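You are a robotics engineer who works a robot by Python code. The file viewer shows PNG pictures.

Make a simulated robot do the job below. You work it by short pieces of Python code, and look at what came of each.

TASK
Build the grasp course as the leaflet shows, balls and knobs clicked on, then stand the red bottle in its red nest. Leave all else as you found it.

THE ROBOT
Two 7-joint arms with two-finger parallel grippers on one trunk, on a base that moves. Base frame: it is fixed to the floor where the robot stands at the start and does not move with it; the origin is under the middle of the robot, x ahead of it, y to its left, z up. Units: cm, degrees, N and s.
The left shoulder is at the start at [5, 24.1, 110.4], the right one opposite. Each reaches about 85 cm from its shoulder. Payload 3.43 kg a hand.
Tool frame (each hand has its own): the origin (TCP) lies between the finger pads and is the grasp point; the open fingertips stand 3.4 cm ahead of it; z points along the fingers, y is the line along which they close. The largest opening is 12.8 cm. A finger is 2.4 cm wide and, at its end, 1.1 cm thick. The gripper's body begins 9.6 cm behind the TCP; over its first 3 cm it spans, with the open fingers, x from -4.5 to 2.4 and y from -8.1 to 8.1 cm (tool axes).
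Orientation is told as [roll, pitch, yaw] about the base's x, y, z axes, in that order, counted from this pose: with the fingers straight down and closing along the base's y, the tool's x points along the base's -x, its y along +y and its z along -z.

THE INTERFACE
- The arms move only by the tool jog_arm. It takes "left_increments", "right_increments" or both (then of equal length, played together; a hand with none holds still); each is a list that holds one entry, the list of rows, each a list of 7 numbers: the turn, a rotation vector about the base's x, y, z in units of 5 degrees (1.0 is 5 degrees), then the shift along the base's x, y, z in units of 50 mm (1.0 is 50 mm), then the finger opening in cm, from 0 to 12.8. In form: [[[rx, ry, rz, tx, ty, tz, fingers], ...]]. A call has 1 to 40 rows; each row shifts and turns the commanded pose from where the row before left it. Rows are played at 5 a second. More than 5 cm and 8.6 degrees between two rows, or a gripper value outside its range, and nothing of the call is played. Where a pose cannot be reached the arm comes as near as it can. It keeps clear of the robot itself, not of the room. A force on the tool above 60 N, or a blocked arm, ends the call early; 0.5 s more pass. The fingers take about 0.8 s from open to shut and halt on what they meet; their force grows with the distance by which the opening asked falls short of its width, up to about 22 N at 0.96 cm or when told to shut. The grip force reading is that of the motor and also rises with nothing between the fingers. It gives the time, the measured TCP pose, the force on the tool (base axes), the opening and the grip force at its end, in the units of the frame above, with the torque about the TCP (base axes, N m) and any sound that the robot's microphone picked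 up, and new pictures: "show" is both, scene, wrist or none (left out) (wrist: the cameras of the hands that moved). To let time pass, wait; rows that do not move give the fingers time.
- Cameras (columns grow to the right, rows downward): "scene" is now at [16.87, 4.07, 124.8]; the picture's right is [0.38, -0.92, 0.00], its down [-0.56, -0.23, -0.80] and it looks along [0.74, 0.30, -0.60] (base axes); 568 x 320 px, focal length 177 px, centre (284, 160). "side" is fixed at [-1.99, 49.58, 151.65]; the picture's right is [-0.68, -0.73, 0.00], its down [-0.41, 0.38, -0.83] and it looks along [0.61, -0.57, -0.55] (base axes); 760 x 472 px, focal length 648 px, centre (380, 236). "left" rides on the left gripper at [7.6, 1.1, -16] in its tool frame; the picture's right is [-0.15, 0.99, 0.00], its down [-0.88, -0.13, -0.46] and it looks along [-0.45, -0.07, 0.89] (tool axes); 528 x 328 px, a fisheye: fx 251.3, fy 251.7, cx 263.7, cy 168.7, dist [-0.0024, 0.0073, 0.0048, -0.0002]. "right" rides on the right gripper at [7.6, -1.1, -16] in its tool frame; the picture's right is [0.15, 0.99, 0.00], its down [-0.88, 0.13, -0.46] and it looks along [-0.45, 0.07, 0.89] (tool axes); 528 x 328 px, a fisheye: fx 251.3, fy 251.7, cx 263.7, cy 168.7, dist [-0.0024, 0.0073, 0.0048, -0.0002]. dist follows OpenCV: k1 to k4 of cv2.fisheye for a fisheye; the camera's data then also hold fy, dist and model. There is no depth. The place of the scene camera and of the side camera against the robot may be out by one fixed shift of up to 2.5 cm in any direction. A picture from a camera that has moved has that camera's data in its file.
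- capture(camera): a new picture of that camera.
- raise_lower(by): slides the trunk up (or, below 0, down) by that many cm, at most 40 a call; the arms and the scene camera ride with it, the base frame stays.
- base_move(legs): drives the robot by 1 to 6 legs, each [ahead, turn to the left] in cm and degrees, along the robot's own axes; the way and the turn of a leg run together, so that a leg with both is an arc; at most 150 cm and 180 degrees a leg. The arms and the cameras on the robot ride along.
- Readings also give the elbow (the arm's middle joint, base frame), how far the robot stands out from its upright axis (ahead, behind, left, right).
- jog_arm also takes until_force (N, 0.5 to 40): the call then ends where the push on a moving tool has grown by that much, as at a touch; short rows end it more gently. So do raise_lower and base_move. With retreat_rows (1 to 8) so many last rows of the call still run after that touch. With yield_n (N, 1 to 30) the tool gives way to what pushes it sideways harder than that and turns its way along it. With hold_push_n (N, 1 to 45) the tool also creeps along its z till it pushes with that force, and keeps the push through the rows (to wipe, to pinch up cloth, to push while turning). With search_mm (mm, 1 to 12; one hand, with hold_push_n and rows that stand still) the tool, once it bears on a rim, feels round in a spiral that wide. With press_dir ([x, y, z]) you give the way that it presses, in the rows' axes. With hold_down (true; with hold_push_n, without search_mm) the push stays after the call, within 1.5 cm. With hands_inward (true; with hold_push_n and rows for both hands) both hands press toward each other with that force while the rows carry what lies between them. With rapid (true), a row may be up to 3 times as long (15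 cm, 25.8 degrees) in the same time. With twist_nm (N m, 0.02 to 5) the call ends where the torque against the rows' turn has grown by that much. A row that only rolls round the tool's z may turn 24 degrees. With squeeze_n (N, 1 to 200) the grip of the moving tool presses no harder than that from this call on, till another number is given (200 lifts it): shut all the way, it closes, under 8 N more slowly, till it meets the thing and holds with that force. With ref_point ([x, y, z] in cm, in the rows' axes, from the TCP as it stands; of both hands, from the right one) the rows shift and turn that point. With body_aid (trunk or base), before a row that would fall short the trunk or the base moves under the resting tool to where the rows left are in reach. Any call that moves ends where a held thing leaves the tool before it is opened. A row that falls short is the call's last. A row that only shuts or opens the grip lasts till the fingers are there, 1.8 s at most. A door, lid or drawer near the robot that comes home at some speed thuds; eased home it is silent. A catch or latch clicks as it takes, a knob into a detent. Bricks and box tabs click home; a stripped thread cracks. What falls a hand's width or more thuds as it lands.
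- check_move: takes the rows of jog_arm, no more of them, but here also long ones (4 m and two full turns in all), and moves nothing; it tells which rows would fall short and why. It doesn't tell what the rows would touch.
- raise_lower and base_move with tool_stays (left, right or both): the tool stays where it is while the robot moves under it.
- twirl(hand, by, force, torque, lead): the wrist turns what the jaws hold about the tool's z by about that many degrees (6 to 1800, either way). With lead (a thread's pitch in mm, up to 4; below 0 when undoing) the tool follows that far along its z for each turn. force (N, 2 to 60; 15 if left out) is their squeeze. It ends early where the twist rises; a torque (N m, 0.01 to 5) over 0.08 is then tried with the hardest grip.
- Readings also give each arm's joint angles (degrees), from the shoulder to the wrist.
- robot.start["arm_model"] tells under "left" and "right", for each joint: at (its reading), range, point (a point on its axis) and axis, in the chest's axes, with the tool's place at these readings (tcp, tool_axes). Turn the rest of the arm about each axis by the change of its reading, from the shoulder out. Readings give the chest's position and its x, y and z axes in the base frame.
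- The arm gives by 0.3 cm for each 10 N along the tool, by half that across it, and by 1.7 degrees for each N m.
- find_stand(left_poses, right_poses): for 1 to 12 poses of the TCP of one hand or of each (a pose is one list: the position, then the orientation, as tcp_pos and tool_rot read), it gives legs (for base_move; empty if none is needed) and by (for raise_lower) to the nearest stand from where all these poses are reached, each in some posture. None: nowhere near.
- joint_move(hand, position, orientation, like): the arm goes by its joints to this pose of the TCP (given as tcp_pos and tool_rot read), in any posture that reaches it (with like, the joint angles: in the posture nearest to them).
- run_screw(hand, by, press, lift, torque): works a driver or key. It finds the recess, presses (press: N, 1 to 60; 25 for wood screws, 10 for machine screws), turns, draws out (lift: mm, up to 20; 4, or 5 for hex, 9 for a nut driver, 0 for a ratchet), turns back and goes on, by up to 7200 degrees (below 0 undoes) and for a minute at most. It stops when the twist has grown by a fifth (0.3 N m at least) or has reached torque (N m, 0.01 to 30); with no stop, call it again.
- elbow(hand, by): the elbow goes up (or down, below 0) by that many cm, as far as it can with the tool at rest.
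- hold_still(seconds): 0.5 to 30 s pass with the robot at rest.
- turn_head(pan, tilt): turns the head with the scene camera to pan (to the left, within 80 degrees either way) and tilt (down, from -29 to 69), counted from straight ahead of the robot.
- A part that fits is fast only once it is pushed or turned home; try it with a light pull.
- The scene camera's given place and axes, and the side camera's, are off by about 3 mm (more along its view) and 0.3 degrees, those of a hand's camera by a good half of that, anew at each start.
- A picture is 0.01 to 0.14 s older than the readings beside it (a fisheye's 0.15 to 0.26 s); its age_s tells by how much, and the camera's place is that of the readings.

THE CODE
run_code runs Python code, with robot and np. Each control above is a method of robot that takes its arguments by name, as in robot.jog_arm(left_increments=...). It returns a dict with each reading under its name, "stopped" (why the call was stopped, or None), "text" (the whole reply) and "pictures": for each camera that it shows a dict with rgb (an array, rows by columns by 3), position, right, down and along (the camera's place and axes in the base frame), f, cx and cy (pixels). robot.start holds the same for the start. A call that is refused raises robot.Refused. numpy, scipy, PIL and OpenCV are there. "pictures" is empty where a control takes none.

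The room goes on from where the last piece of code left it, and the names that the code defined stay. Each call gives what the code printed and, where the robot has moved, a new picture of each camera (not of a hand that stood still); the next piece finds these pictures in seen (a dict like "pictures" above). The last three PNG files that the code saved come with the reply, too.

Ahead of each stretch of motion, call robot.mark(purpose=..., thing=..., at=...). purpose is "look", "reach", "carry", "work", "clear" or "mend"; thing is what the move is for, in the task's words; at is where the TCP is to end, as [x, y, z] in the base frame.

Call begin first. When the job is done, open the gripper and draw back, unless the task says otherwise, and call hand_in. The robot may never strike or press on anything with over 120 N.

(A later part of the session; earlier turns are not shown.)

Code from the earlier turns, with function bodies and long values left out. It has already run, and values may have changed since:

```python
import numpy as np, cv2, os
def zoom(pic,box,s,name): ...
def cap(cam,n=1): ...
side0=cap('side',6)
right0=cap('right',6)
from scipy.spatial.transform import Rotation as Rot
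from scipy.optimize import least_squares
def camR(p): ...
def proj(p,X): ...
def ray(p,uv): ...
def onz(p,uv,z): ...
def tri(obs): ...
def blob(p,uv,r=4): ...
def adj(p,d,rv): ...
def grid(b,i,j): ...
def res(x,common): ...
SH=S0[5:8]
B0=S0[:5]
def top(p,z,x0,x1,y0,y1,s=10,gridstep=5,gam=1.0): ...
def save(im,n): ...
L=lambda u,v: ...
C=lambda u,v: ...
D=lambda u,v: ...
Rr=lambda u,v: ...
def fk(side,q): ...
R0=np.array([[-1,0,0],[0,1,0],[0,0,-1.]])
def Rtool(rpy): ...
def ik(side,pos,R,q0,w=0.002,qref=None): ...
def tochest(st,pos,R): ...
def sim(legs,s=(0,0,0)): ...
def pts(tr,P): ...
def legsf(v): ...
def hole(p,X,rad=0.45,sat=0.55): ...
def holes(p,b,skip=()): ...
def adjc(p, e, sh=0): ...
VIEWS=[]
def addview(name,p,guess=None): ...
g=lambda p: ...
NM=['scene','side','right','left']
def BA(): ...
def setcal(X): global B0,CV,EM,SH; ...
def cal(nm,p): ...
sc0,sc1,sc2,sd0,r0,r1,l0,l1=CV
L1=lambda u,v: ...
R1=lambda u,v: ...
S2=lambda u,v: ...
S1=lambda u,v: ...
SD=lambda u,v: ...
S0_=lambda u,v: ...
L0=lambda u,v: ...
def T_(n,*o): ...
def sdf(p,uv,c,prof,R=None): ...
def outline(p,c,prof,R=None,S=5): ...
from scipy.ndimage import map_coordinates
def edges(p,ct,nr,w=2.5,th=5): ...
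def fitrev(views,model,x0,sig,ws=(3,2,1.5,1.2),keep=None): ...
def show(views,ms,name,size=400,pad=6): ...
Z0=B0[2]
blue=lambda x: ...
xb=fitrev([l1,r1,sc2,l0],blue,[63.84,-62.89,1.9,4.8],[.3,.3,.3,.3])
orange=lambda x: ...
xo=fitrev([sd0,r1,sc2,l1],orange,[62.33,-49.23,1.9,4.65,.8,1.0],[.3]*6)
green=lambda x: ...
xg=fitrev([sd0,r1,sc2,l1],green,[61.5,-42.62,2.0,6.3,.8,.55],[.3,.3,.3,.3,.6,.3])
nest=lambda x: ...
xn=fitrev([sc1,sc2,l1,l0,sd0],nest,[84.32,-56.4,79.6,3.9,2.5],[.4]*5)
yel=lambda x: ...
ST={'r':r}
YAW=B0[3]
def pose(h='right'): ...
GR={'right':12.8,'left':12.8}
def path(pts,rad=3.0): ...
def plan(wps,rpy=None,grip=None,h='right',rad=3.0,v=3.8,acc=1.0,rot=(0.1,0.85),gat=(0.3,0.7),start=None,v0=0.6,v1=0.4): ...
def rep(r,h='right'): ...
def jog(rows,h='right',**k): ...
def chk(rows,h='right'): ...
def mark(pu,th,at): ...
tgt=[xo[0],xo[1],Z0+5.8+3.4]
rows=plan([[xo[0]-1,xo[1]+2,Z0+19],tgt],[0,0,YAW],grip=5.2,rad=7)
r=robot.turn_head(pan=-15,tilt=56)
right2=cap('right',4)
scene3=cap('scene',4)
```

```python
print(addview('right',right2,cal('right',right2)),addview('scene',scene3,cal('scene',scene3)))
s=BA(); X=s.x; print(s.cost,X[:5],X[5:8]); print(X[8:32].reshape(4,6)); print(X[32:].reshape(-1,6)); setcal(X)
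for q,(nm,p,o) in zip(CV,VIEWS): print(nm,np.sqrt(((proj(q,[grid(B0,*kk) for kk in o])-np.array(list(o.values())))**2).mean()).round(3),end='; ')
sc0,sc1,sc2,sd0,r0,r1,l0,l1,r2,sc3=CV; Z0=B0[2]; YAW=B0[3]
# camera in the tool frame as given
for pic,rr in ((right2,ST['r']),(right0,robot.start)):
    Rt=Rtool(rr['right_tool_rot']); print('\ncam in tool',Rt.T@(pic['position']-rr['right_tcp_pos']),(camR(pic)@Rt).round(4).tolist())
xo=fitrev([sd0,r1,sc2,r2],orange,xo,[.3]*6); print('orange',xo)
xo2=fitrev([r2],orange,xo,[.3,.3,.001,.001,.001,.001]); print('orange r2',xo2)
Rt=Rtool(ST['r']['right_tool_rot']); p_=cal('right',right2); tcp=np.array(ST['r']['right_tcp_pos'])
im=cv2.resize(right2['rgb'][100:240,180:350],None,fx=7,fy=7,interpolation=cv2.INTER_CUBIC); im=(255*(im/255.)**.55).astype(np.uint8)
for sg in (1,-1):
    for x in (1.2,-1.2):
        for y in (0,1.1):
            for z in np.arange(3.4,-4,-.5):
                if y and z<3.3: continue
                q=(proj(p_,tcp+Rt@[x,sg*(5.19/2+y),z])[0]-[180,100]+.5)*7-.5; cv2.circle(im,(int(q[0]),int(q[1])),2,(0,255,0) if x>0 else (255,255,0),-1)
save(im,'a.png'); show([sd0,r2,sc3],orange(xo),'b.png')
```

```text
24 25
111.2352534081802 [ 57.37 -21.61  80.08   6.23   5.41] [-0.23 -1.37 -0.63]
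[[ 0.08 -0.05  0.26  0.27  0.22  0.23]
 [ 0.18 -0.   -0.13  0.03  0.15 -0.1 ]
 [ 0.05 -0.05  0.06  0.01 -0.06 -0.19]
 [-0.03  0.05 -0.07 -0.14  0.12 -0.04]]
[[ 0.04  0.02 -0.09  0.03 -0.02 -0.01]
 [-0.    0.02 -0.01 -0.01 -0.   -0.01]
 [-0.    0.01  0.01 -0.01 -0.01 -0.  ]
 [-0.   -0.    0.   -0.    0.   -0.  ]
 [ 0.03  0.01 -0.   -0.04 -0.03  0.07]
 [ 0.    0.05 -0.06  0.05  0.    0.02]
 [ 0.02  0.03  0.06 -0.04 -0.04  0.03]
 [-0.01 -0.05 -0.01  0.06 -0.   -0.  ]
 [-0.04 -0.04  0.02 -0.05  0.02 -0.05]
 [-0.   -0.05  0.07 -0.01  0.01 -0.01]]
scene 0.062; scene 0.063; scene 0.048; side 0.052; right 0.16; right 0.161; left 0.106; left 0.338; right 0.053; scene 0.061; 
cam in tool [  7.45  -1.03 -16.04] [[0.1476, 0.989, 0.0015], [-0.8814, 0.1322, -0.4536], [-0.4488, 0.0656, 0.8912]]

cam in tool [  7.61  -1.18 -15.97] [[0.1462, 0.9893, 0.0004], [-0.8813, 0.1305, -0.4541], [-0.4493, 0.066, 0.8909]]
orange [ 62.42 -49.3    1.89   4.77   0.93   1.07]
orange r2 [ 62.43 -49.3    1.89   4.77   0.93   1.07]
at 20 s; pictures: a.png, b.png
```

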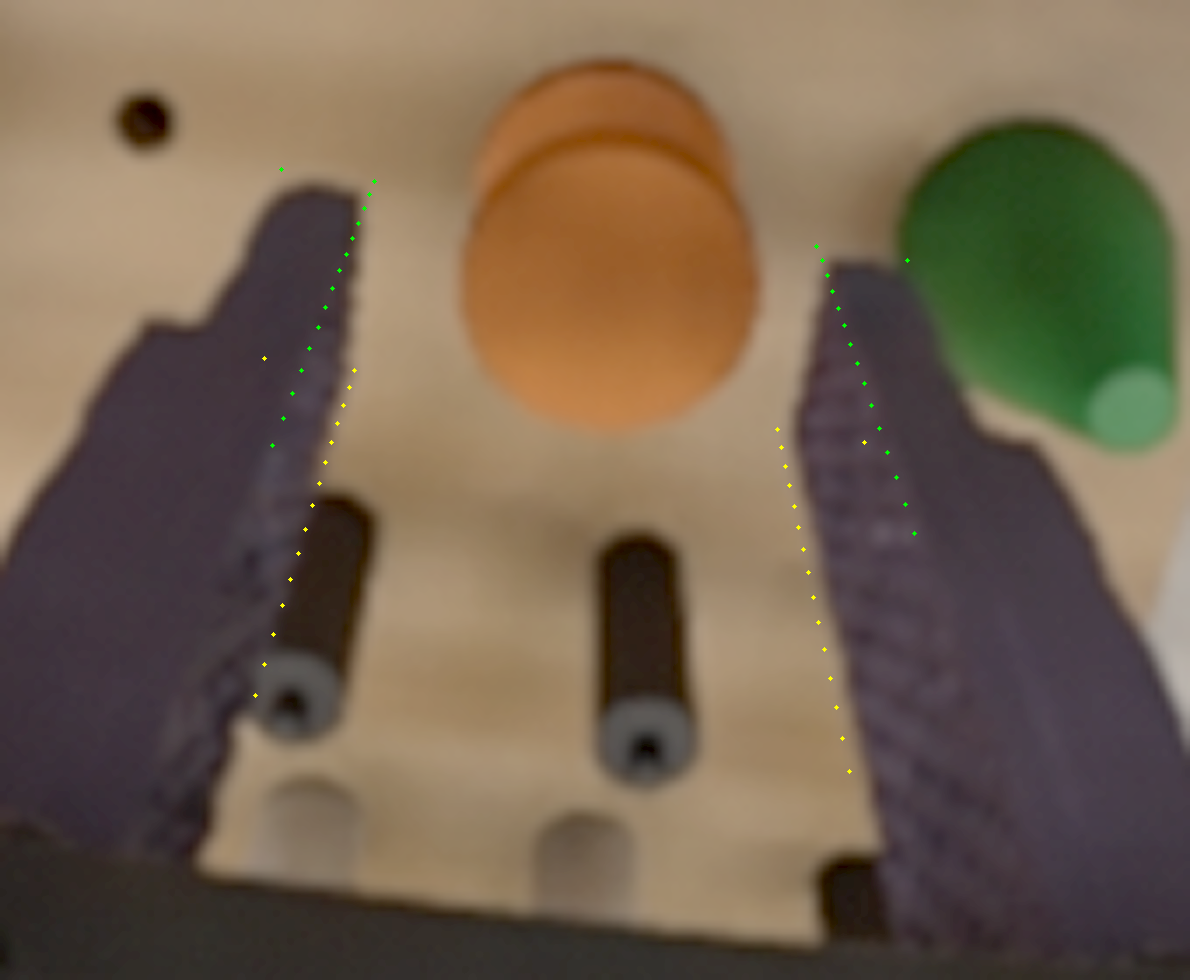

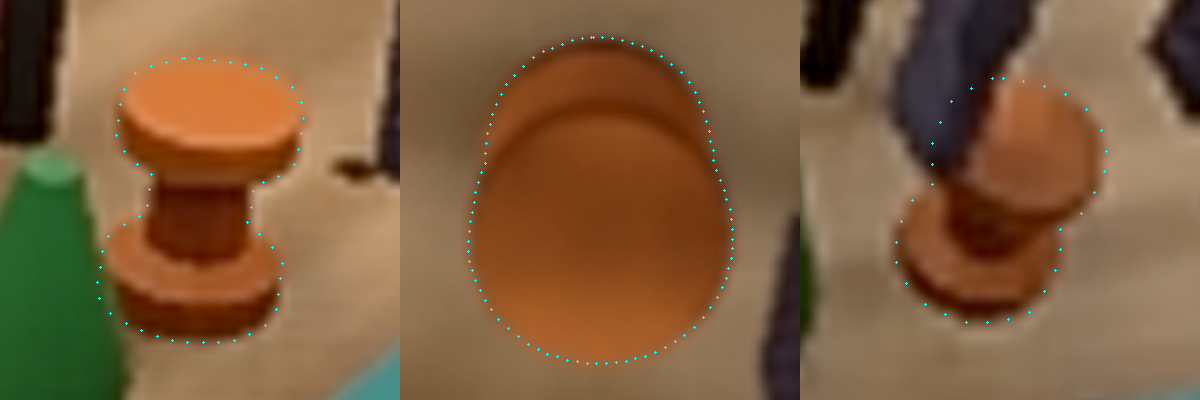

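```python
a_,t_=np.radians(8.4),np.radians(27)
RCT={'right':np.array([[np.sin(a_),np.cos(a_),0],[-np.cos(t_)*np.cos(a_),np.cos(t_)*np.sin(a_),-np.sin(t_)],[-np.sin(t_)*np.cos(a_),np.sin(t_)*np.sin(a_),np.cos(t_)]]),
     'left':np.array([[-np.sin(a_),np.cos(a_),0],[-np.cos(t_)*np.cos(a_),-np.cos(t_)*np.sin(a_),-np.sin(t_)],[-np.sin(t_)*np.cos(a_),-np.sin(t_)*np.sin(a_),np.cos(t_)]])}
PCT={'right':np.array([7.6,-1.12,-16.]),'left':np.array([7.6,1.12,-16.])}
def toolof(q,h='right'):
    R=camR(q); e=EM[h]; Rn=camR(adj(q,0,-(R.T@e[3:]))); pn=q['position']-Rn.T@e[:3]
    Rt=Rn.T@RCT[h]; return pn-Rt@PCT[h],Rt
def rpyof(Rt): return Rot.from_matrix(Rt@R0.T).as_euler('xyz',degrees=True)
USED=set()
def pnp(nm,p,extra=None,verb=True):
    q=cal(nm,p); x=np.zeros(6)
    for it in range(2):
        o=holes(adj(q,x[:3],x[3:]),B0,USED)
        if len(o)<2: break
        Xs=[grid(B0,*k) for k in o]; U=np.array(list(o.values()))
        sg=np.array([.06]*3+[.05]*3) if nm!='side' else np.array([.03]*6)
        x=least_squares(lambda x:np.r_[((proj(adj(q,x[:3],x[3:]),Xs)-U)/.12).ravel(),x/sg],x,loss='soft_l1',f_scale=1.5).x
    q=adj(q,x[:3],x[3:])
    if verb: print('  pnp',nm,len(o),x,'rms',np.sqrt(((proj(q,Xs)-U)**2).mean()).round(2) if len(o)>=2 else None)
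    return q
EST={}
def look(n=3,verb=True,h='right'):
    q=pnp(h,cap(h,n),verb=verb); EST[h]=toolof(q,h)
    if verb: print('  tool',EST[h][0],rpyof(EST[h][1]))
    return q
q=look(); print(toolof(cal('right',right2))[0])
tcp,Rt=EST['right']
im=cv2.resize(right2['rgb'][100:240,180:350],None,fx=7,fy=7,interpolation=cv2.INTER_CUBIC); im=(255*(im/255.)**.55).astype(np.uint8)
for sg in (1,-1):
    for x in (1.2,-1.2):
        for y in (0,1.1):
            for z in np.arange(3.4,-4,-.5):
                if y and z<3.3: continue
                u=(proj(q,tcp+Rt@[x,sg*(5.19/2+y),z])[0]-[180,100]+.5)*7-.5; cv2.circle(im,(int(u[0]),int(u[1])),2,(0,255,0) if x>0 else (255,255,0),-1)
save(im,'a.png')
xb=fitrev([l1,r2,sc2,sc3],blue,xb,[.3]*4); print('blue',xb)
green=lambda x:(np.array([x[0],x[1],Z0]),[(0,x[6]),(x[4],x[2]),(x[3],x[5])])
xg=fitrev([sd0,r2,sc3,l1],green,np.r_[xg[:6],2.0],[.3,.3,.3,.3,.6,.3,.3]); print('green',xg)
ball=lambda x:(np.array([x[0],x[1],Z0]),[(0,x[4]),(x[2]-np.sqrt(x[3]**2-x[4]**2),x[4])]+[(x[2]+x[3]*np.sin(a),x[3]*np.cos(a)) for a in np.linspace(-np.arccos(x[4]/x[3])+.05,1.55,16)])
XB=[fitrev([sd0,sc3,l1,r1],ball,[*c,1.95,1.2,.75],[.2,.2,.2,.1,.1],ws=(1.5,1.2,1)) for c in [(48.8,-43),(49.33,-47.5),(49.85,-52),(50.33,-56.43)]]; print(np.array(XB))
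save(np.vstack([show([sd0,r2,sc3,l1],green(xg),None,330),show([sd0,sc3,l1,r1],ball(XB[0]),None,330),show([sd0,sc3,l1,r1],ball(XB[3]),None,330)]),'b.png')
```

```text
pnp right 24 [-0.04 -0.04  0.02 -0.04  0.02 -0.05] rms 0.05
  tool [ 62.42 -49.59  89.4 ] [-0.02 -0.06  6.04]
[ 62.46 -49.53  89.39]
blue [ 63.92 -62.8    1.97   4.93]
green [ 61.71 -42.82   2.07   6.14   1.28   0.62   2.05]
[[ 48.8  -42.97   1.85   1.17   0.74]
 [ 49.33 -47.5    1.79   1.18   0.78]
 [ 49.83 -51.99   1.81   1.18   0.76]
 [ 50.34 -56.52   1.76   1.18   0.78]]
at 20 s; pictures: a.png, b.png
```

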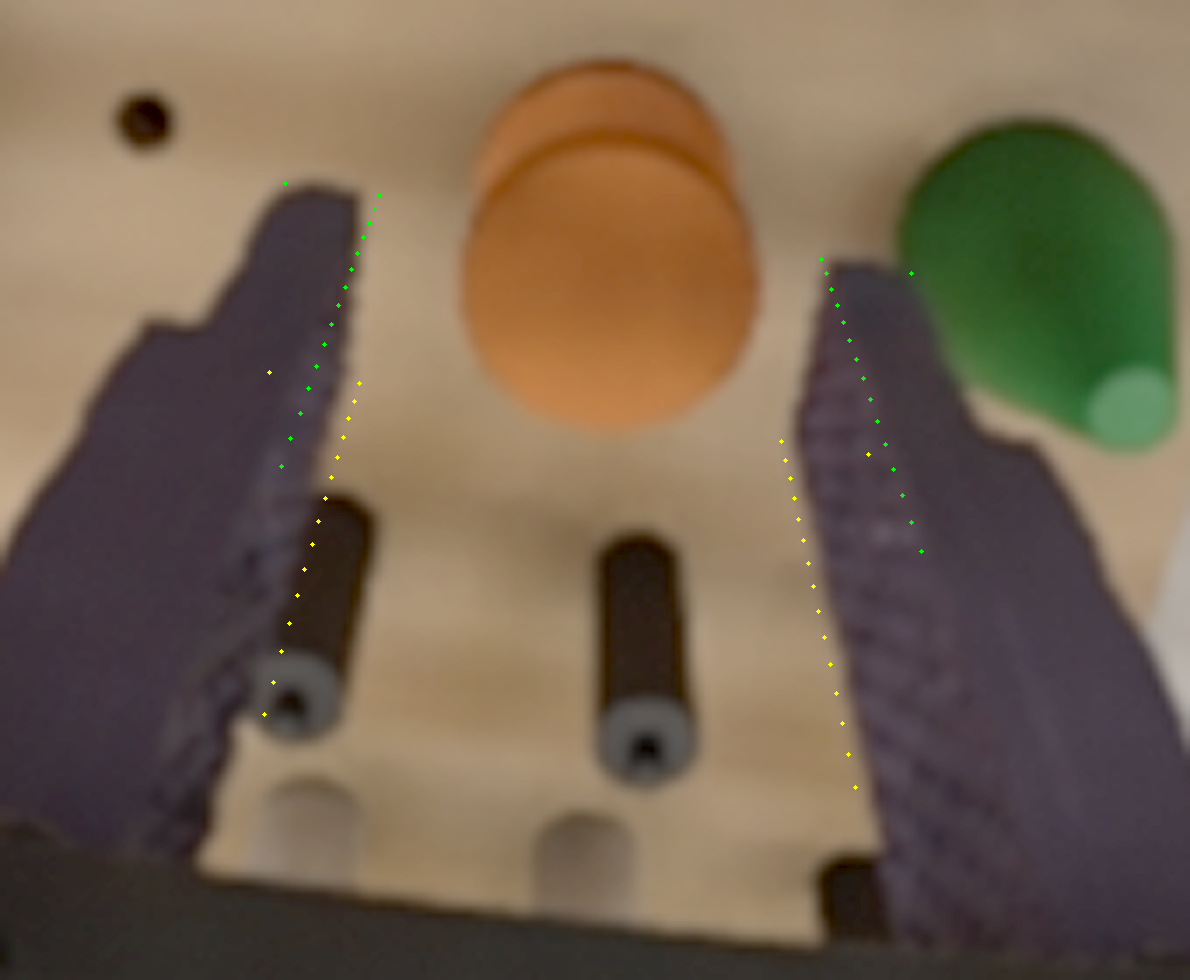

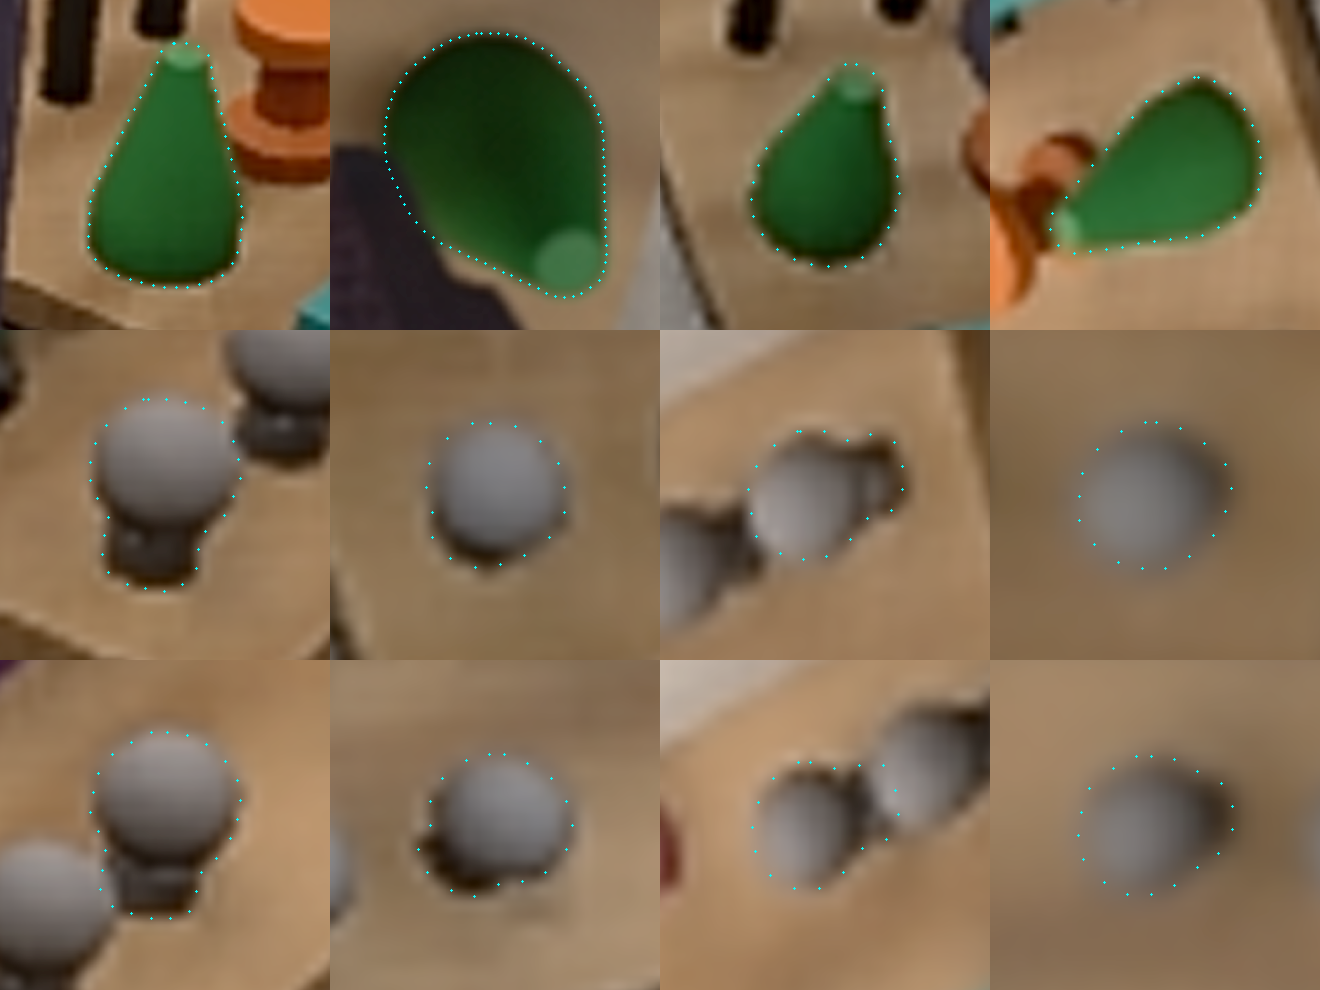

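```python
def pose(h='right'): return EST[h]
def hold(g,n=1): return [[0,0,0,0,0,0,float(g)]]*n
tgt=np.array([xo[0],xo[1],Z0+3.4+0.45])
rows=plan([[xo[0],xo[1],Z0+7.9],tgt],[0,0,YAW],rad=1,v=2)+hold(0)
mark('reach','orange spool',tgt); jog(rows)
q=look()
def isdark(p,e,th=45):
    return np.ones(len(e),bool)
def notfinger(w,h='right',mx=1.3,my=0.25):
    # keep edge points whose rays miss the two fingers
    def f(n,p,e):
        tcp,Rt=EST[h]; ok=np.ones(len(e),bool)
        for sg in (1,-1):
            B=[tcp+Rt@[x,sg*(w/2+y),z] for x in(-mx,mx) for y,z in((-my,3.5),(1.3,3.5),(-my,-9),(2.4,-9),(2,0))]
            hull=cv2.convexHull(proj(p,B).astype(np.float32)); ok&=np.array([cv2.pointPolygonTest(hull,(float(a),float(b)),False)<0 for a,b in e],bool)
        return ok
    return f
xo2=fitrev([q],orange,xo,[.3,.3,.001,.001,.001,.001],keep=notfinger(3.7)); print(xo2, 'in tool',EST['right'][1].T@(np.r_[xo2[:2],Z0]-EST['right'][0]))
show([q,cal('scene',cap('scene',2))],orange(xo2),'a.png',600,12)
```

```text
t 22.3 pos [62.4, -49.29, 83.91] rot [0.1, 0.0, 6.3] F [-0.6, 0.0, 0.2] T [-0.02, -0.01, 0.01] w 3.71 gf 21.8 | stopped: None
   > right joints allow a turn about the tool's z of: [300.0, -40.0]
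   > stops so far: 1
  pnp right 15 [ 0.02 -0.04 -0.12 -0.17  0.02 -0.11] rms 0.05
  tool [ 62.34 -49.3   83.91] [-0.   -0.09  6.08]
[ 62.45 -49.35   1.89   4.77   0.93   1.07] in tool [-0.1  -0.06  3.83]
at 22 s; pictures: scene, right, side, a.png
```

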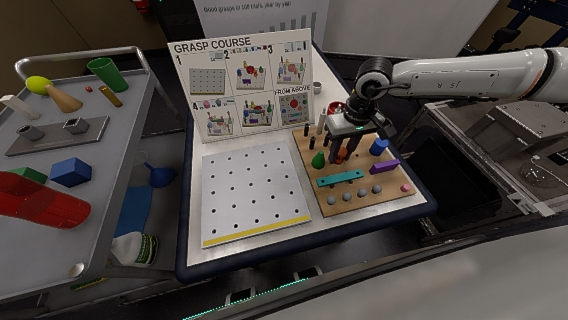

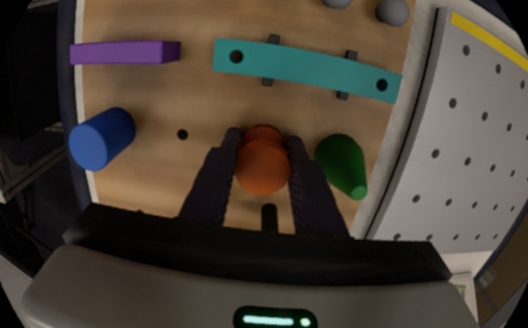

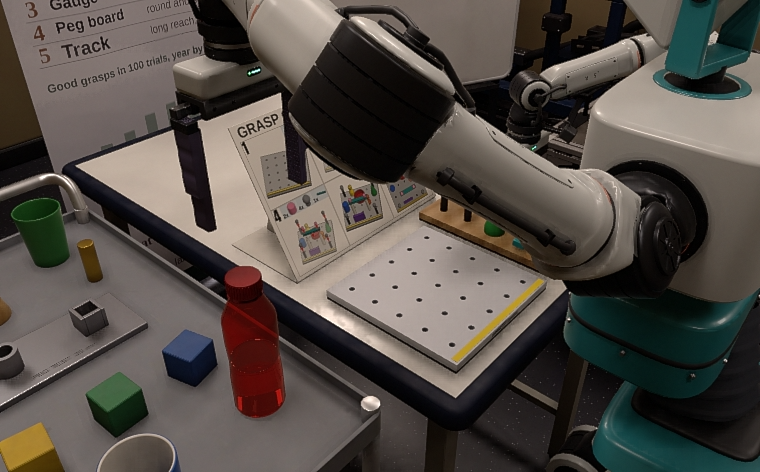

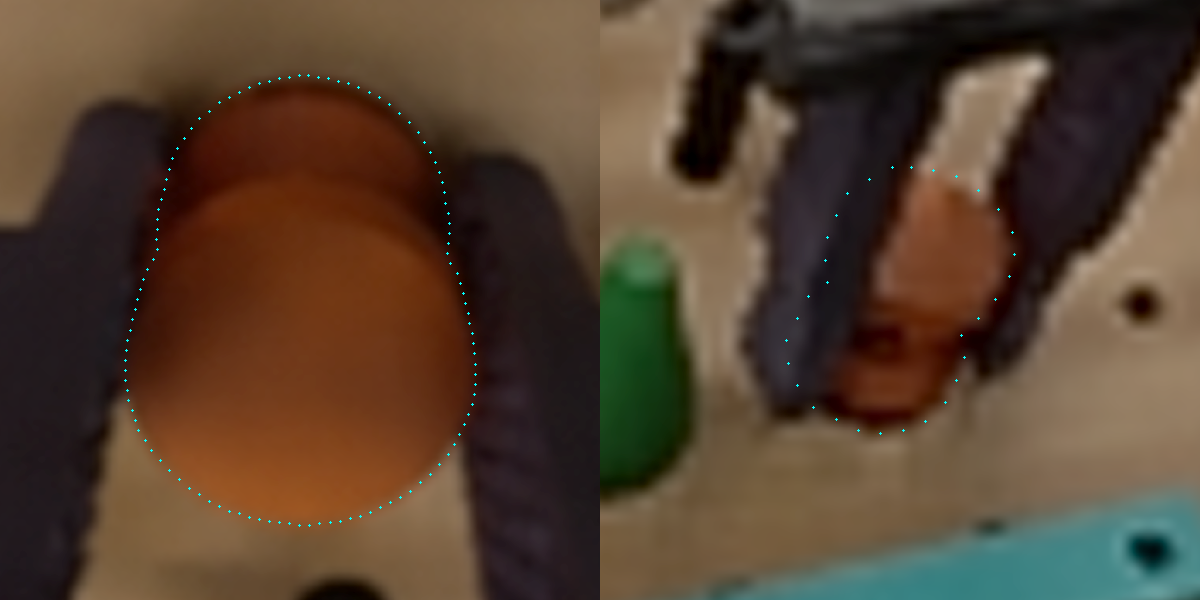

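```python
OFF=EST['right'][1].T@(np.r_[xo2[:2],Z0]-EST['right'][0])
H=grid(B0,2,3); RT=Rtool([0,0,YAW]); tgt=H+[0,0,2.2]-RT@OFF
mark('carry','orange spool',tgt)
p0,Ra=pose()
r=jog([[0,0,0,0,0,d/5,0] for d in (.4,.5,.5,.5)],until_force=10)
if r['stopped'] is None:
    st=(p0+[0,0,1.9],Ra)
    jog(plan([p0+[0,0,9.5],np.r_[tgt[:2]+[1,-3],p0[2]+9.5],tgt],[0,0,YAW],start=st,rad=[2.5,5]))
q=look(); sdv=pnp('side',cap('side',3))
def inhand(views,prof,off,w,Rp=None,sig=(.2,.2,.03),ws=(3,2,1.5,1.2)):
    tcp,Rt=EST['right']; Rr_=None if Rp is None else Rt@Rp
    m=lambda x:(tcp+Rt@x,prof,Rr_)
    x=fitrev(views,m,off,sig,keep=notfinger(w),ws=ws); return x,m(x)
x,m=inhand([q],orange(xo)[1],OFF,3.7); print('in tool',x,'base',m[0],'hole',H)
x2,m2=inhand([q,sdv],orange(xo)[1],OFF,3.7,sig=(.2,.2,.2)); print('in tool',x2,'base',m2[0])
show([q,sdv],m,'a.png',650,22)
```

```text
t 23.5 pos [62.37, -49.11, 85.77] rot [0.1, 0.0, 6.1] F [0.7, 0.2, -0.2] T [0.01, -0.01, -0.01] w 3.71 gf 22.4 | stopped: None
   > right joints allow a turn about the tool's z of: [300.0, -40.0]
   > stops so far: 1
t 26.4 pos [57.85, -26.95, 86.09] rot [-0.2, 0.1, 6.6] F [0.7, -0.4, -0.6] T [0.0, 0.0, 0.02] w 3.71 gf 22.4 | stopped: None
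   > right joints allow a turn about the tool's z of: [270.0, -70.0]
   > stops so far: 1
  pnp right 16 [-0.03 -0.15  0.32 -0.07  0.01 -0.07] rms 0.05
  tool [ 57.89 -27.06  86.41] [-0.13  0.01  6.53]
  pnp side 22 [-0.01  0.01  0.01 -0.01  0.    0.01] rms 0.26
in tool [-0.16 -0.03  3.96] base [ 58.05 -27.08  82.45] hole [ 57.96 -26.99  80.08]
in tool [-0.16 -0.03  3.97] base [ 58.06 -27.08  82.44]
at 26 s; pictures: scene, right, side, a.png
```

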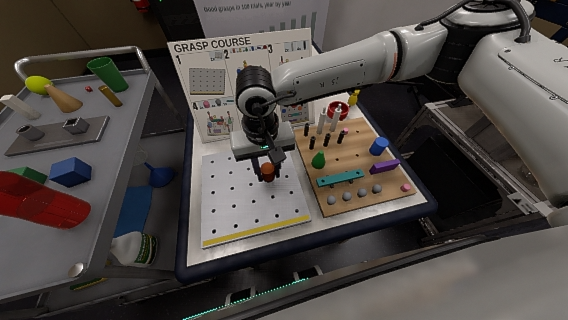

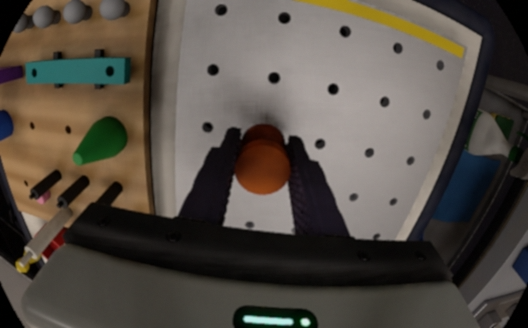

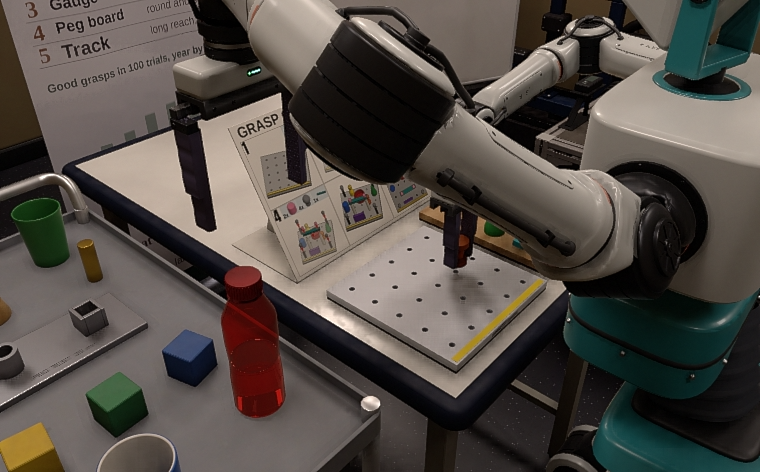

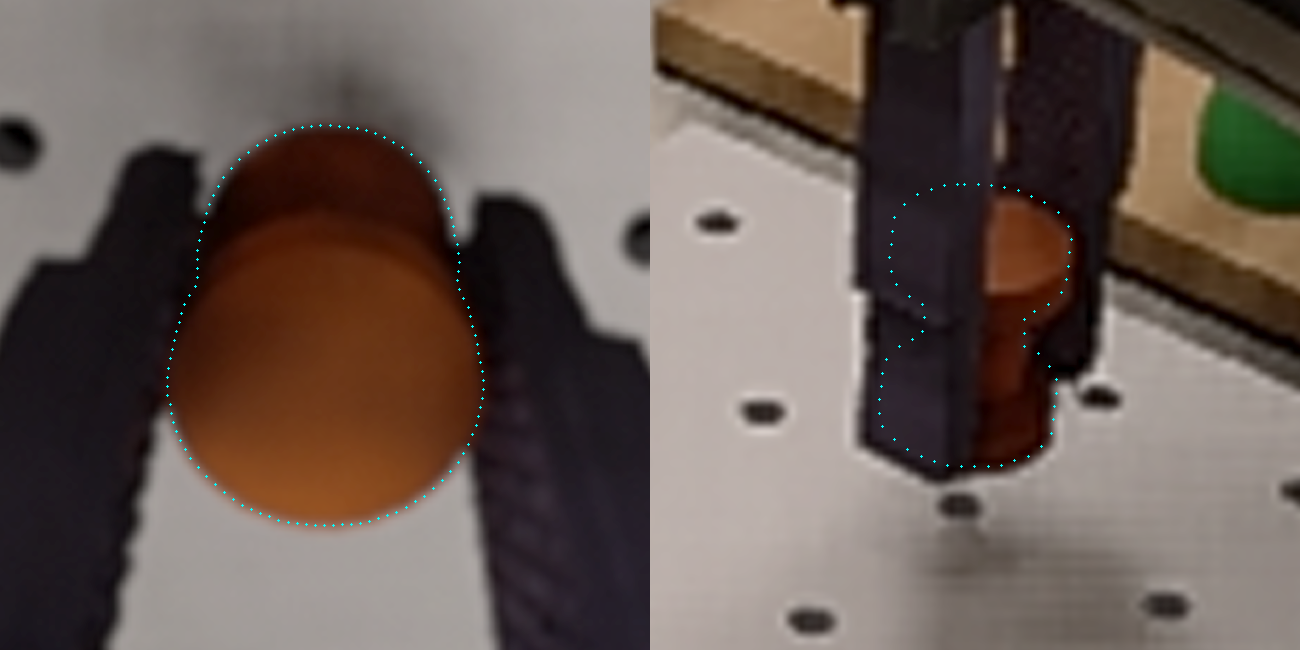

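```python
right3=cap('right',4); scv=pnp('scene',cap('scene',4))
x3,m3=inhand([sdv,scv],orange(xo)[1],x,3.7,sig=(.3,.3,.3),ws=(1.5,1.2,1)); print('fixed cams: in tool',x3,'base',m3[0])
def hole2(p,X,c):
    # refine by the rim's edge points
    X=onz(p,c,X[2])[0]; a=np.linspace(0,2*np.pi,24,endpoint=False); rad=.43
    for it in range(2):
        ct=proj(p,X+rad*np.c_[np.cos(a),np.sin(a),0*a]); t=np.roll(ct,-1,0)-np.roll(ct,1,0); nr=np.c_[-t[:,1],t[:,0]]; nr/=np.linalg.norm(nr,axis=1,keepdims=True)
        e=edges(p,ct,nr,1.5,3)
        if len(e)<14: return None
        Q=onz(p,e,X[2])[:,:2]; s=least_squares(lambda v:np.linalg.norm(Q-v[:2],axis=1)-v[2],np.r_[X[:2],rad],loss='soft_l1',f_scale=.03); X=np.r_[s.x[:2],X[2]]; rad=s.x[2]
    return X,rad
o=holes(q,B0)
for k,c in o.items():
    h2=hole2(q,grid(B0,*k),c)
    if h2: print(k,(h2[0]-onz(q,c,Z0)[0])[:2].round(3),round(h2[1],3),end=' | ')
print(); print(addview('right',right3,q))
s=BA(); X=s.x; print(s.cost,X[:5],X[5:8]); print(X[8:32].reshape(4,6)); print(X[32:].reshape(-1,6))
for i in range(3): rr=robot.capture(camera='right'); print(rr['pictures']['right']['position'])
ch=np.array(ST['r']['chest position']); Rc=np.array(ST['r']['chest axes']).T; f_=fk('right',ST['r']['right_joint angles']); print('fk',ch+Rc@f_[0],ch)
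show([sdv,scv],m3,'a.png',650,16)
```

```text
pnp scene 18 [-0.01 -0.05  0.05 -0.01 -0.01 -0.01] rms 0.11
fixed cams: in tool [-0.17 -0.04  4.24] base [ 58.06 -27.08  82.17]
(1, 0) [0.01 0.01] 0.469 | (1, 1) [-0.    0.01] 0.49 | (2, 0) [0. 0.] 0.487 | (2, 1) [0.01 0.01] 0.495 | (2, 2) [0.01 0.01] 0.486 | (2, 4) [ 0.01 -0.01] 0.485 | (3, 0) [-0.  0.] 0.493 | (3, 1) [0.   0.01] 0.493 | (3, 2) [-0.    0.01] 0.485 | (3, 3) [-0.01 -0.  ] 0.487 | (3, 4) [ 0.01 -0.01] 0.489 | (4, 0) [-0.01  0.  ] 0.498 | (4, 1) [0.   0.01] 0.495 | (4, 2) [-0.01  0.01] 0.492 | (4, 3) [-0.01 -0.  ] 0.492 | (4, 4) [-0.01 -0.01] 0.5 | 
16
117.19490761726948 [ 57.38 -21.6   79.99   6.25   5.42] [-0.26 -1.35 -0.68]
[[ 0.1  -0.06  0.27  0.27  0.21  0.22]
 [ 0.17  0.   -0.17  0.03  0.14 -0.11]
 [ 0.02 -0.04  0.04  0.02 -0.08 -0.19]
 [-0.    0.03 -0.05 -0.14  0.14 -0.04]]
[[ 0.03  0.02 -0.09  0.04 -0.01 -0.01]
 [-0.    0.02 -0.01 -0.01 -0.   -0.01]
 [ 0.    0.01  0.01 -0.01 -0.01 -0.  ]
 [-0.   -0.    0.   -0.    0.   -0.  ]
 [ 0.03  0.05 -0.03 -0.01 -0.01  0.09]
 [ 0.01  0.08 -0.11  0.07  0.01  0.04]
 [ 0.01  0.04  0.05 -0.04 -0.03  0.03]
 [-0.   -0.05 -0.02  0.06 -0.    0.  ]
 [-0.02 -0.02 -0.06 -0.04  0.01 -0.03]
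 [ 0.01 -0.05  0.07 -0.01  0.01 -0.01]
 [-0.02 -0.11  0.24 -0.06 -0.   -0.05]]
[ 50.5  -28.85 102.09]
[ 50.5  -28.85 102.09]
[ 50.5  -28.85 102.09]
fk [ 57.81 -26.96  86.13] [ 17.5  -26.4  116.63]
at 26 s; pictures: a.png
```

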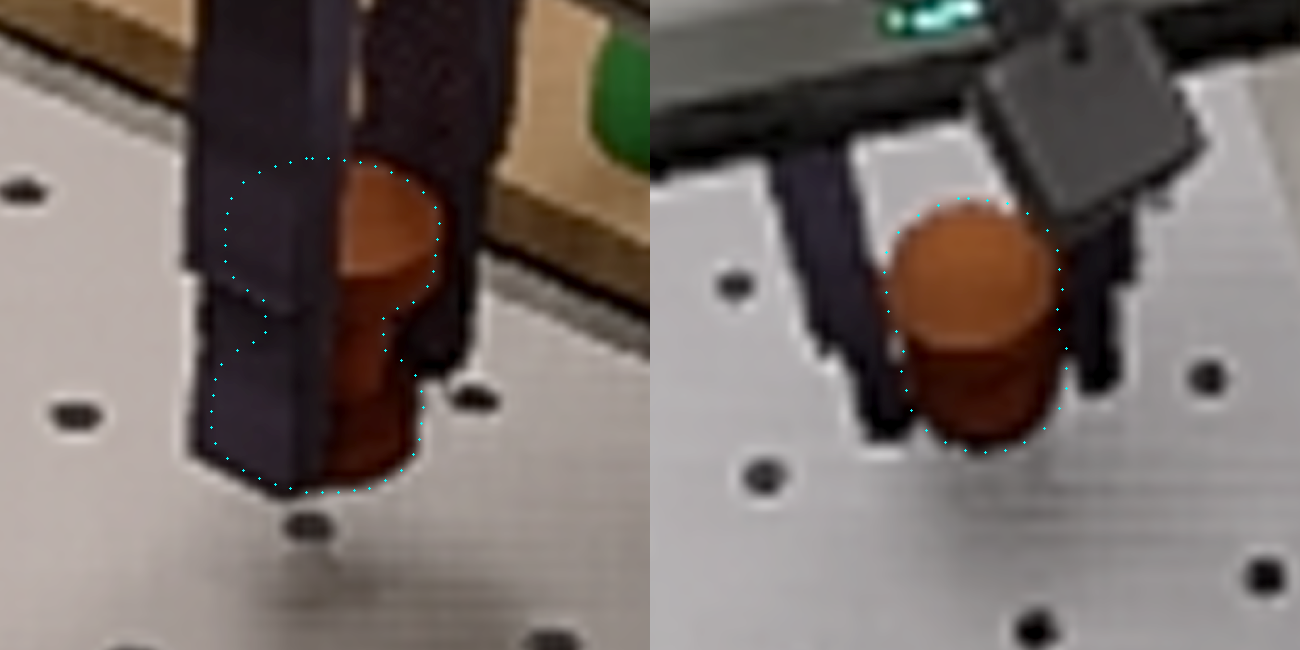

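```python
def intr(p,k):
    q=dict(p); q['f']=p['f']*(1+k[0]/100); q['cx']=p['cx']+k[1]; q['cy']=p['cy']+k[2]
    if p.get('model'): q['fy']=p['fy']*(1+k[0]/100); q['dist']=p['dist']+np.array([k[3]/100,0,0,0])
    return q
def BA(fs=1.0,pn=.08):
    n=len(VIEWS)
    def res(x):
        b=x[:5]; sh=x[5:8]; e=x[8:32].reshape(4,6); ki=x[32:48].reshape(4,4); nz=x[48:].reshape(n,6); out=[]
        for m,(nm,p,o) in enumerate(VIEWS):
            k=NM.index(nm); q=adj(adjc(intr(p,ki[k]),e[k],sh if k<2 else 0),nz[m,:3],nz[m,3:])
            out.append(((proj(q,[grid(b,*kk) for kk in o])-np.array(list(o.values())))/0.1).ravel())
            out.append(nz[m]/(np.array([pn,pn,pn,.06,.06,.06]) if nm!='side' else 0.01))
        out.append((e/np.array([[.25],[.25],[.14],[.14]])).ravel()); out.append(sh/1.5); out.append((ki/np.array([fs,1,1,fs])).ravel())
        return np.concatenate(out)
    return least_squares(res,np.r_[B0,SH,np.zeros(40+6*n)],loss='soft_l1',f_scale=2)
for fs in (0.01,1.0):
    s=BA(fs); X=s.x; print(fs,s.cost,X[:5].round(3).tolist(),X[5:8]); print(np.c_[X[8:32].reshape(4,6),X[32:48].reshape(4,4)]); print(X[48:].reshape(-1,6)[[4,5,8,10]])
sdv_=np.sqrt(np.diag(np.linalg.inv(s.jac.T@s.jac))); print(sdv_[:8],sdv_[32:48])
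```

```text
0.01 207.27899934506698 [57.372, -21.597, 79.993, 6.246, 5.415] [-0.29 -1.39 -0.67]
[[ 0.04 -0.13  0.26  0.32  0.11  0.25 -0.   -0.4  -0.3   0.  ]
 [ 0.14  0.01 -0.15  0.02  0.11 -0.1  -0.   -0.25  0.06 -0.  ]
 [ 0.06 -0.06  0.06  0.09  0.02 -0.21  0.    0.6  -0.31  0.  ]
 [-0.04  0.05 -0.07 -0.1   0.1  -0.03 -0.   -0.4  -0.15  0.  ]]
[[ 0.03  0.05 -0.04 -0.01 -0.02  0.08]
 [ 0.    0.09 -0.1   0.08  0.01  0.03]
 [-0.02 -0.02 -0.04 -0.02  0.02 -0.01]
 [-0.02 -0.12  0.26 -0.06  0.   -0.06]]
1.0 204.2015016312422 [57.371, -21.56, 79.967, 6.237, 5.41] [-0.23 -1.37 -0.77]
[[ 0.02 -0.13  0.26  0.29  0.11  0.26 -0.07 -0.4  -0.19  0.  ]
 [ 0.18 -0.01 -0.01  0.02  0.11 -0.1  -0.11 -0.3   0.05  0.  ]
 [ 0.08 -0.08 -0.04  0.07 -0.01 -0.2   0.42  0.27 -0.37 -0.14]
 [-0.03  0.08  0.03 -0.08  0.12 -0.02 -0.21 -0.36 -0.03  0.15]]
[[ 0.    0.03  0.   -0.03 -0.02  0.06]
 [-0.03  0.07 -0.06  0.06  0.02  0.02]
 [-0.01 -0.   -0.09  0.    0.01  0.  ]
 [ 0.   -0.1   0.21 -0.05 -0.   -0.05]]
[0.14 0.13 0.15 0.07 0.01 0.2  0.2  0.24] [0.27 0.18 0.52 1.   0.26 0.93 0.93 1.   0.21 0.44 0.41 0.12 0.41 0.63 0.61 0.25]
at 26 s; pictures: none, as the robot has not moved
```

```python
def cal(nm,p): return adjc(p,EM[nm],SH if nm in('scene','side') else 0)
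def press_rows(dxy,depth,step=.3,g=0,n0=2,rv=(0,0,0)):
    n=int(np.ceil(depth/step)); rows=[[0,0,0,0,0,-depth/n/5,g] for i in range(n)]
    for i in range(n0): rows[i][3]=dxy[0]/5/n0; rows[i][4]=dxy[1]/5/n0; rows[i][:3]=[a/5/n0 for a in rv]
    return [list(map(float,r_)) for r_ in rows]
d=H-m[0]; print(d)
mark('work','orange spool',EST['right'][0]+d)
r=jog(press_rows(d[:2],2.75),until_force=10)
q=look(); sdv=pnp('side',cap('side',3)); scv=pnp('scene',cap('scene',3))
x,m=inhand([q],orange(xo)[1],x,3.7); print('in tool',x,'base',m[0],'hole',H)
show([q,sdv,scv],(H,orange(xo)[1]),'a.png',450,12)
```

```text
[-0.1   0.09 -2.37]
t 29.0 pos [57.79, -26.86, 83.86] rot [-0.2, 0.0, 6.6] F [0.9, -1.7, 0.9] T [-0.03, 0.0, 0.0] w 3.69 gf 22.0 | stopped: stopped in row 10 (right hand): the force on the tool changed by as much as was asked; the commanded pose now lies on the row's line, as far along as the tool got
   > right joints allow a turn about the tool's z of: [270.0, -70.0]
   > stops so far: 1
   > stopped in row 10 (right hand): the force on the tool changed by as much as was asked; the commanded pose now lies on the row's line, as far along as the tool got
  pnp right 14 [-0.1  -0.06 -0.04 -0.07  0.03 -0.25] rms 0.04
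  tool [ 57.83 -26.91  83.89] [-0.16 -0.03  6.51]
  pnp side 21 [-0.  0.  0. -0.  0.  0.] rms 0.09
  pnp scene 17 [-0.01 -0.04  0.06 -0.01 -0.01 -0.04] rms 0.16
in tool [-0.14 -0.04  3.94] base [ 57.98 -26.95  79.95] hole [ 57.96 -26.99  80.08]
at 29 s; pictures: scene, right, side, a.png
```

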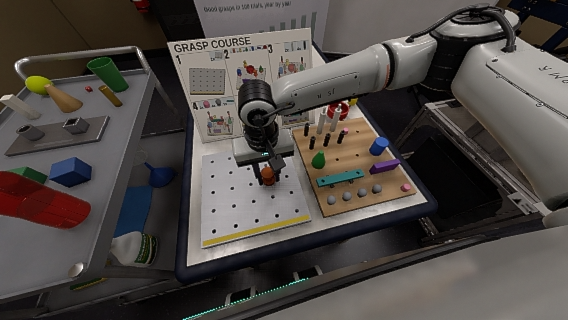

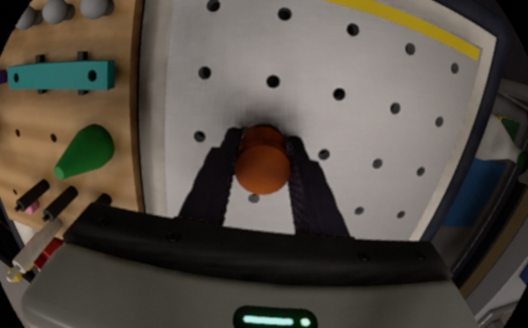

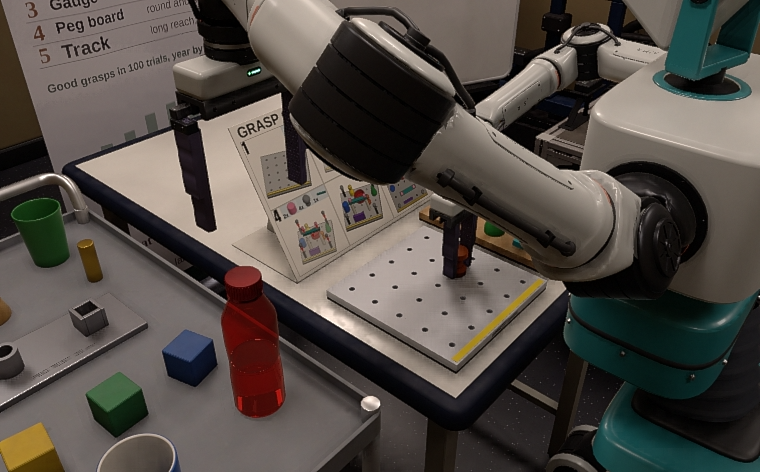

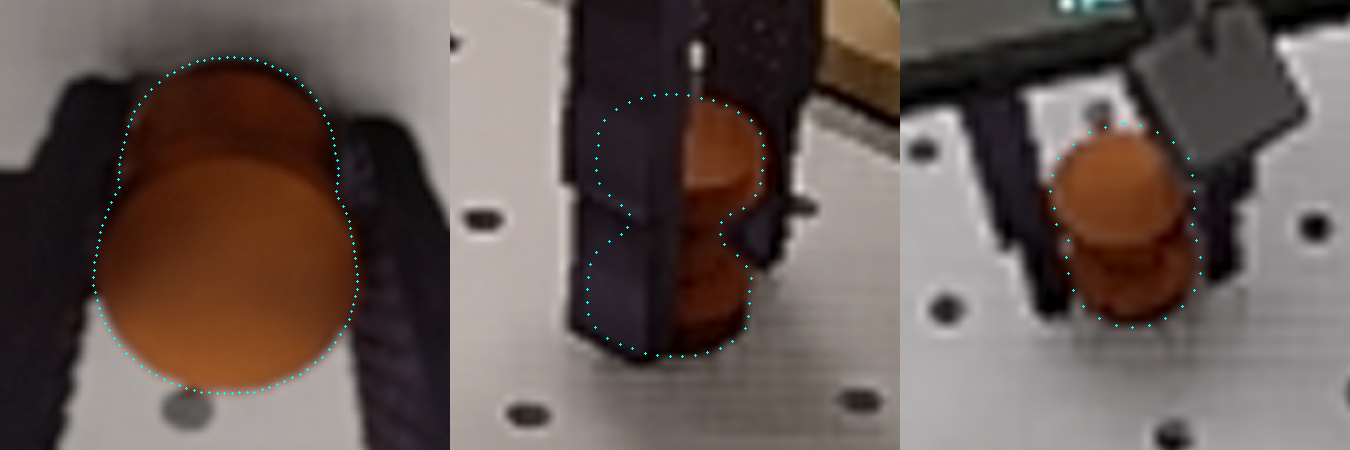

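```python
def pnp(nm,p,extra=None,verb=True):
    q=cal(nm,p); x=np.zeros(6)
    for it in range(2):
        o=holes(adj(q,x[:3],x[3:]),B0,USED)
        if len(o)<2 and not extra: break
        Xs=[grid(B0,*k) for k in o]; U=list(o.values())
        if extra: Xs+= [a for a,b in extra]; U+=[b for a,b in extra]
        U=np.array(U)
        sg=np.array([.12]*3+[.07]*3) if nm in('left','right') else np.array([.04]*6)
        x=least_squares(lambda x:np.r_[((proj(adj(q,x[:3],x[3:]),Xs)-U)/.1).ravel(),x/sg],x,loss='soft_l1',f_scale=1.5).x
    q=adj(q,x[:3],x[3:])
    if verb: print('  pnp',nm,len(o),x,'rms',np.sqrt(((proj(q,Xs)-U)**2).mean()).round(2) if len(o)>=2 else None)
    return q
def rep(r,h='right'):
    print('t',r['clock'],'pos',r[h+'_tcp_pos'],'rot',r[h+'_tool_rot'],'F',r[h+'_contact_force'],'T',r[h+'_torque'],'w',r[h+'_gripper_width'],'gf',r[h+'_finger_force'],'| stopped:',r['stopped'])
    known=('clock','left_','right_','trunk travel','robot x','stands out','chest ','head pan','stopped in','stops so','right joints allow','left joints allow')
    for l in r['text'].split('\n'):
        if not l.startswith(known): print('   >',l)
USED.add((2,3))
mark('work','orange spool',EST['right'][0])
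r=jog(hold(0,4),hold_push_n=18)
q=look()
x,m=inhand([q],orange(xo)[1],x,3.7); print('in tool',x,'base',m[0],'hole',H)
```

```text
t 30.0 pos [57.79, -26.83, 83.85] rot [-0.3, -0.2, 6.5] F [1.4, -6.7, 19.2] T [-0.22, 0.12, 0.05] w 3.69 gf 22.1 | stopped: None
  pnp right 14 [-0.05  0.03 -0.   -0.01 -0.06  0.03] rms 0.04
  tool [ 57.82 -26.89  83.88] [-0.35 -0.13  6.49]
in tool [-0.15 -0.04  3.95] base [ 57.98 -26.93  79.93] hole [ 57.96 -26.99  80.08]
at 30 s; pictures: scene, side
```

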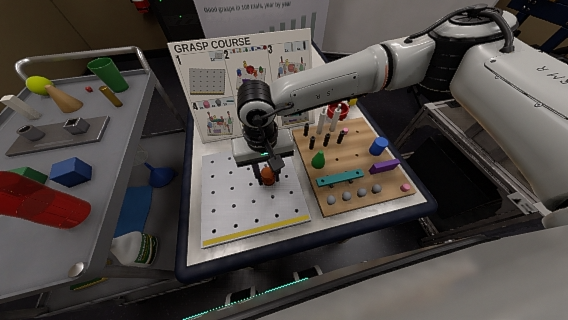

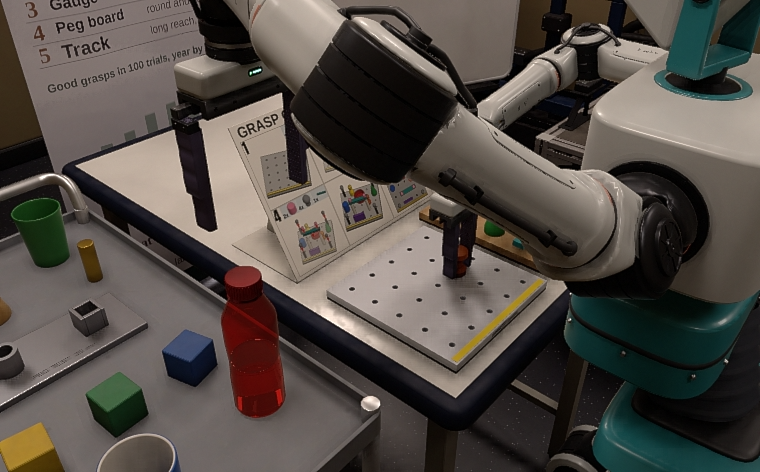

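```python
r=robot.hold_still(seconds=0.5); ST['r']=r; rep(r)
sc4=pnp('scene',cap('scene',5))
# z0, belly z, belly r, base r, neck z, neck r, head z, head r, top z, top r
yel=lambda x:(np.array([x[0],x[1],x[2]]),[(0,x[5]),(x[3],x[4]),(x[6],x[7]),(x[8],x[9]),(x[10],x[11])])
xy_=fitrev([sc1,sc2,sc4,l1,l0],yel,[89.86,-64.48,79.15,2.0,1.95,1.55,4.2,.9,5.4,1.4,6.4,.7],[.4,.4,.15]+[.3]*9,ws=(2,1.5,1.2,1)); print(xy_)
xn=fitrev([sc1,sc2,sc4,l1,l0],nest,xn,[.4]*5,ws=(1.5,1.2,1)); print('nest',xn)
save(np.vstack([show([sc1,sc4,l1,l0],yel(xy_),None,330),show([sc1,sc4,l1,l0],nest(xn),None,330)]),'a.png')
RY=[0,-22,-10]; Rg=Rtool(RY); belly=np.array([xy_[0],xy_[1],xy_[2]+xy_[3]]); G=belly-Rg[:,2]*2.4
q=look(); p0=EST['right'][0]
rows=plan([p0+[0,0,16],np.r_[G[:2]-Rg[:2,2]*16,p0[2]+17],G],RY,grip=5.6,rad=[6,8]); chk(rows)
```

```text
t 30.5 pos [57.79, -26.83, 83.85] rot [-0.3, -0.2, 6.5] F [1.3, -5.5, 17.7] T [-0.14, 0.07, 0.01] w 3.69 gf 22.0 | stopped: None
  pnp scene 17 [-0.   -0.04  0.05 -0.01 -0.01 -0.03] rms 0.15
[ 89.79 -64.24  79.34   2.14   1.72   1.7    3.87   0.97   5.6    1.42   6.61   0.67]
nest [ 84.35 -56.31  79.16   3.92   2.91]
  pnp right 14 [-0.05  0.04 -0.   -0.02 -0.05  0.03] rms 0.04
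  tool [ 57.82 -26.88  83.88] [-0.35 -0.12  6.49]
24 rows: every row is in reach
at 31 s; pictures: scene, side, a.png
```

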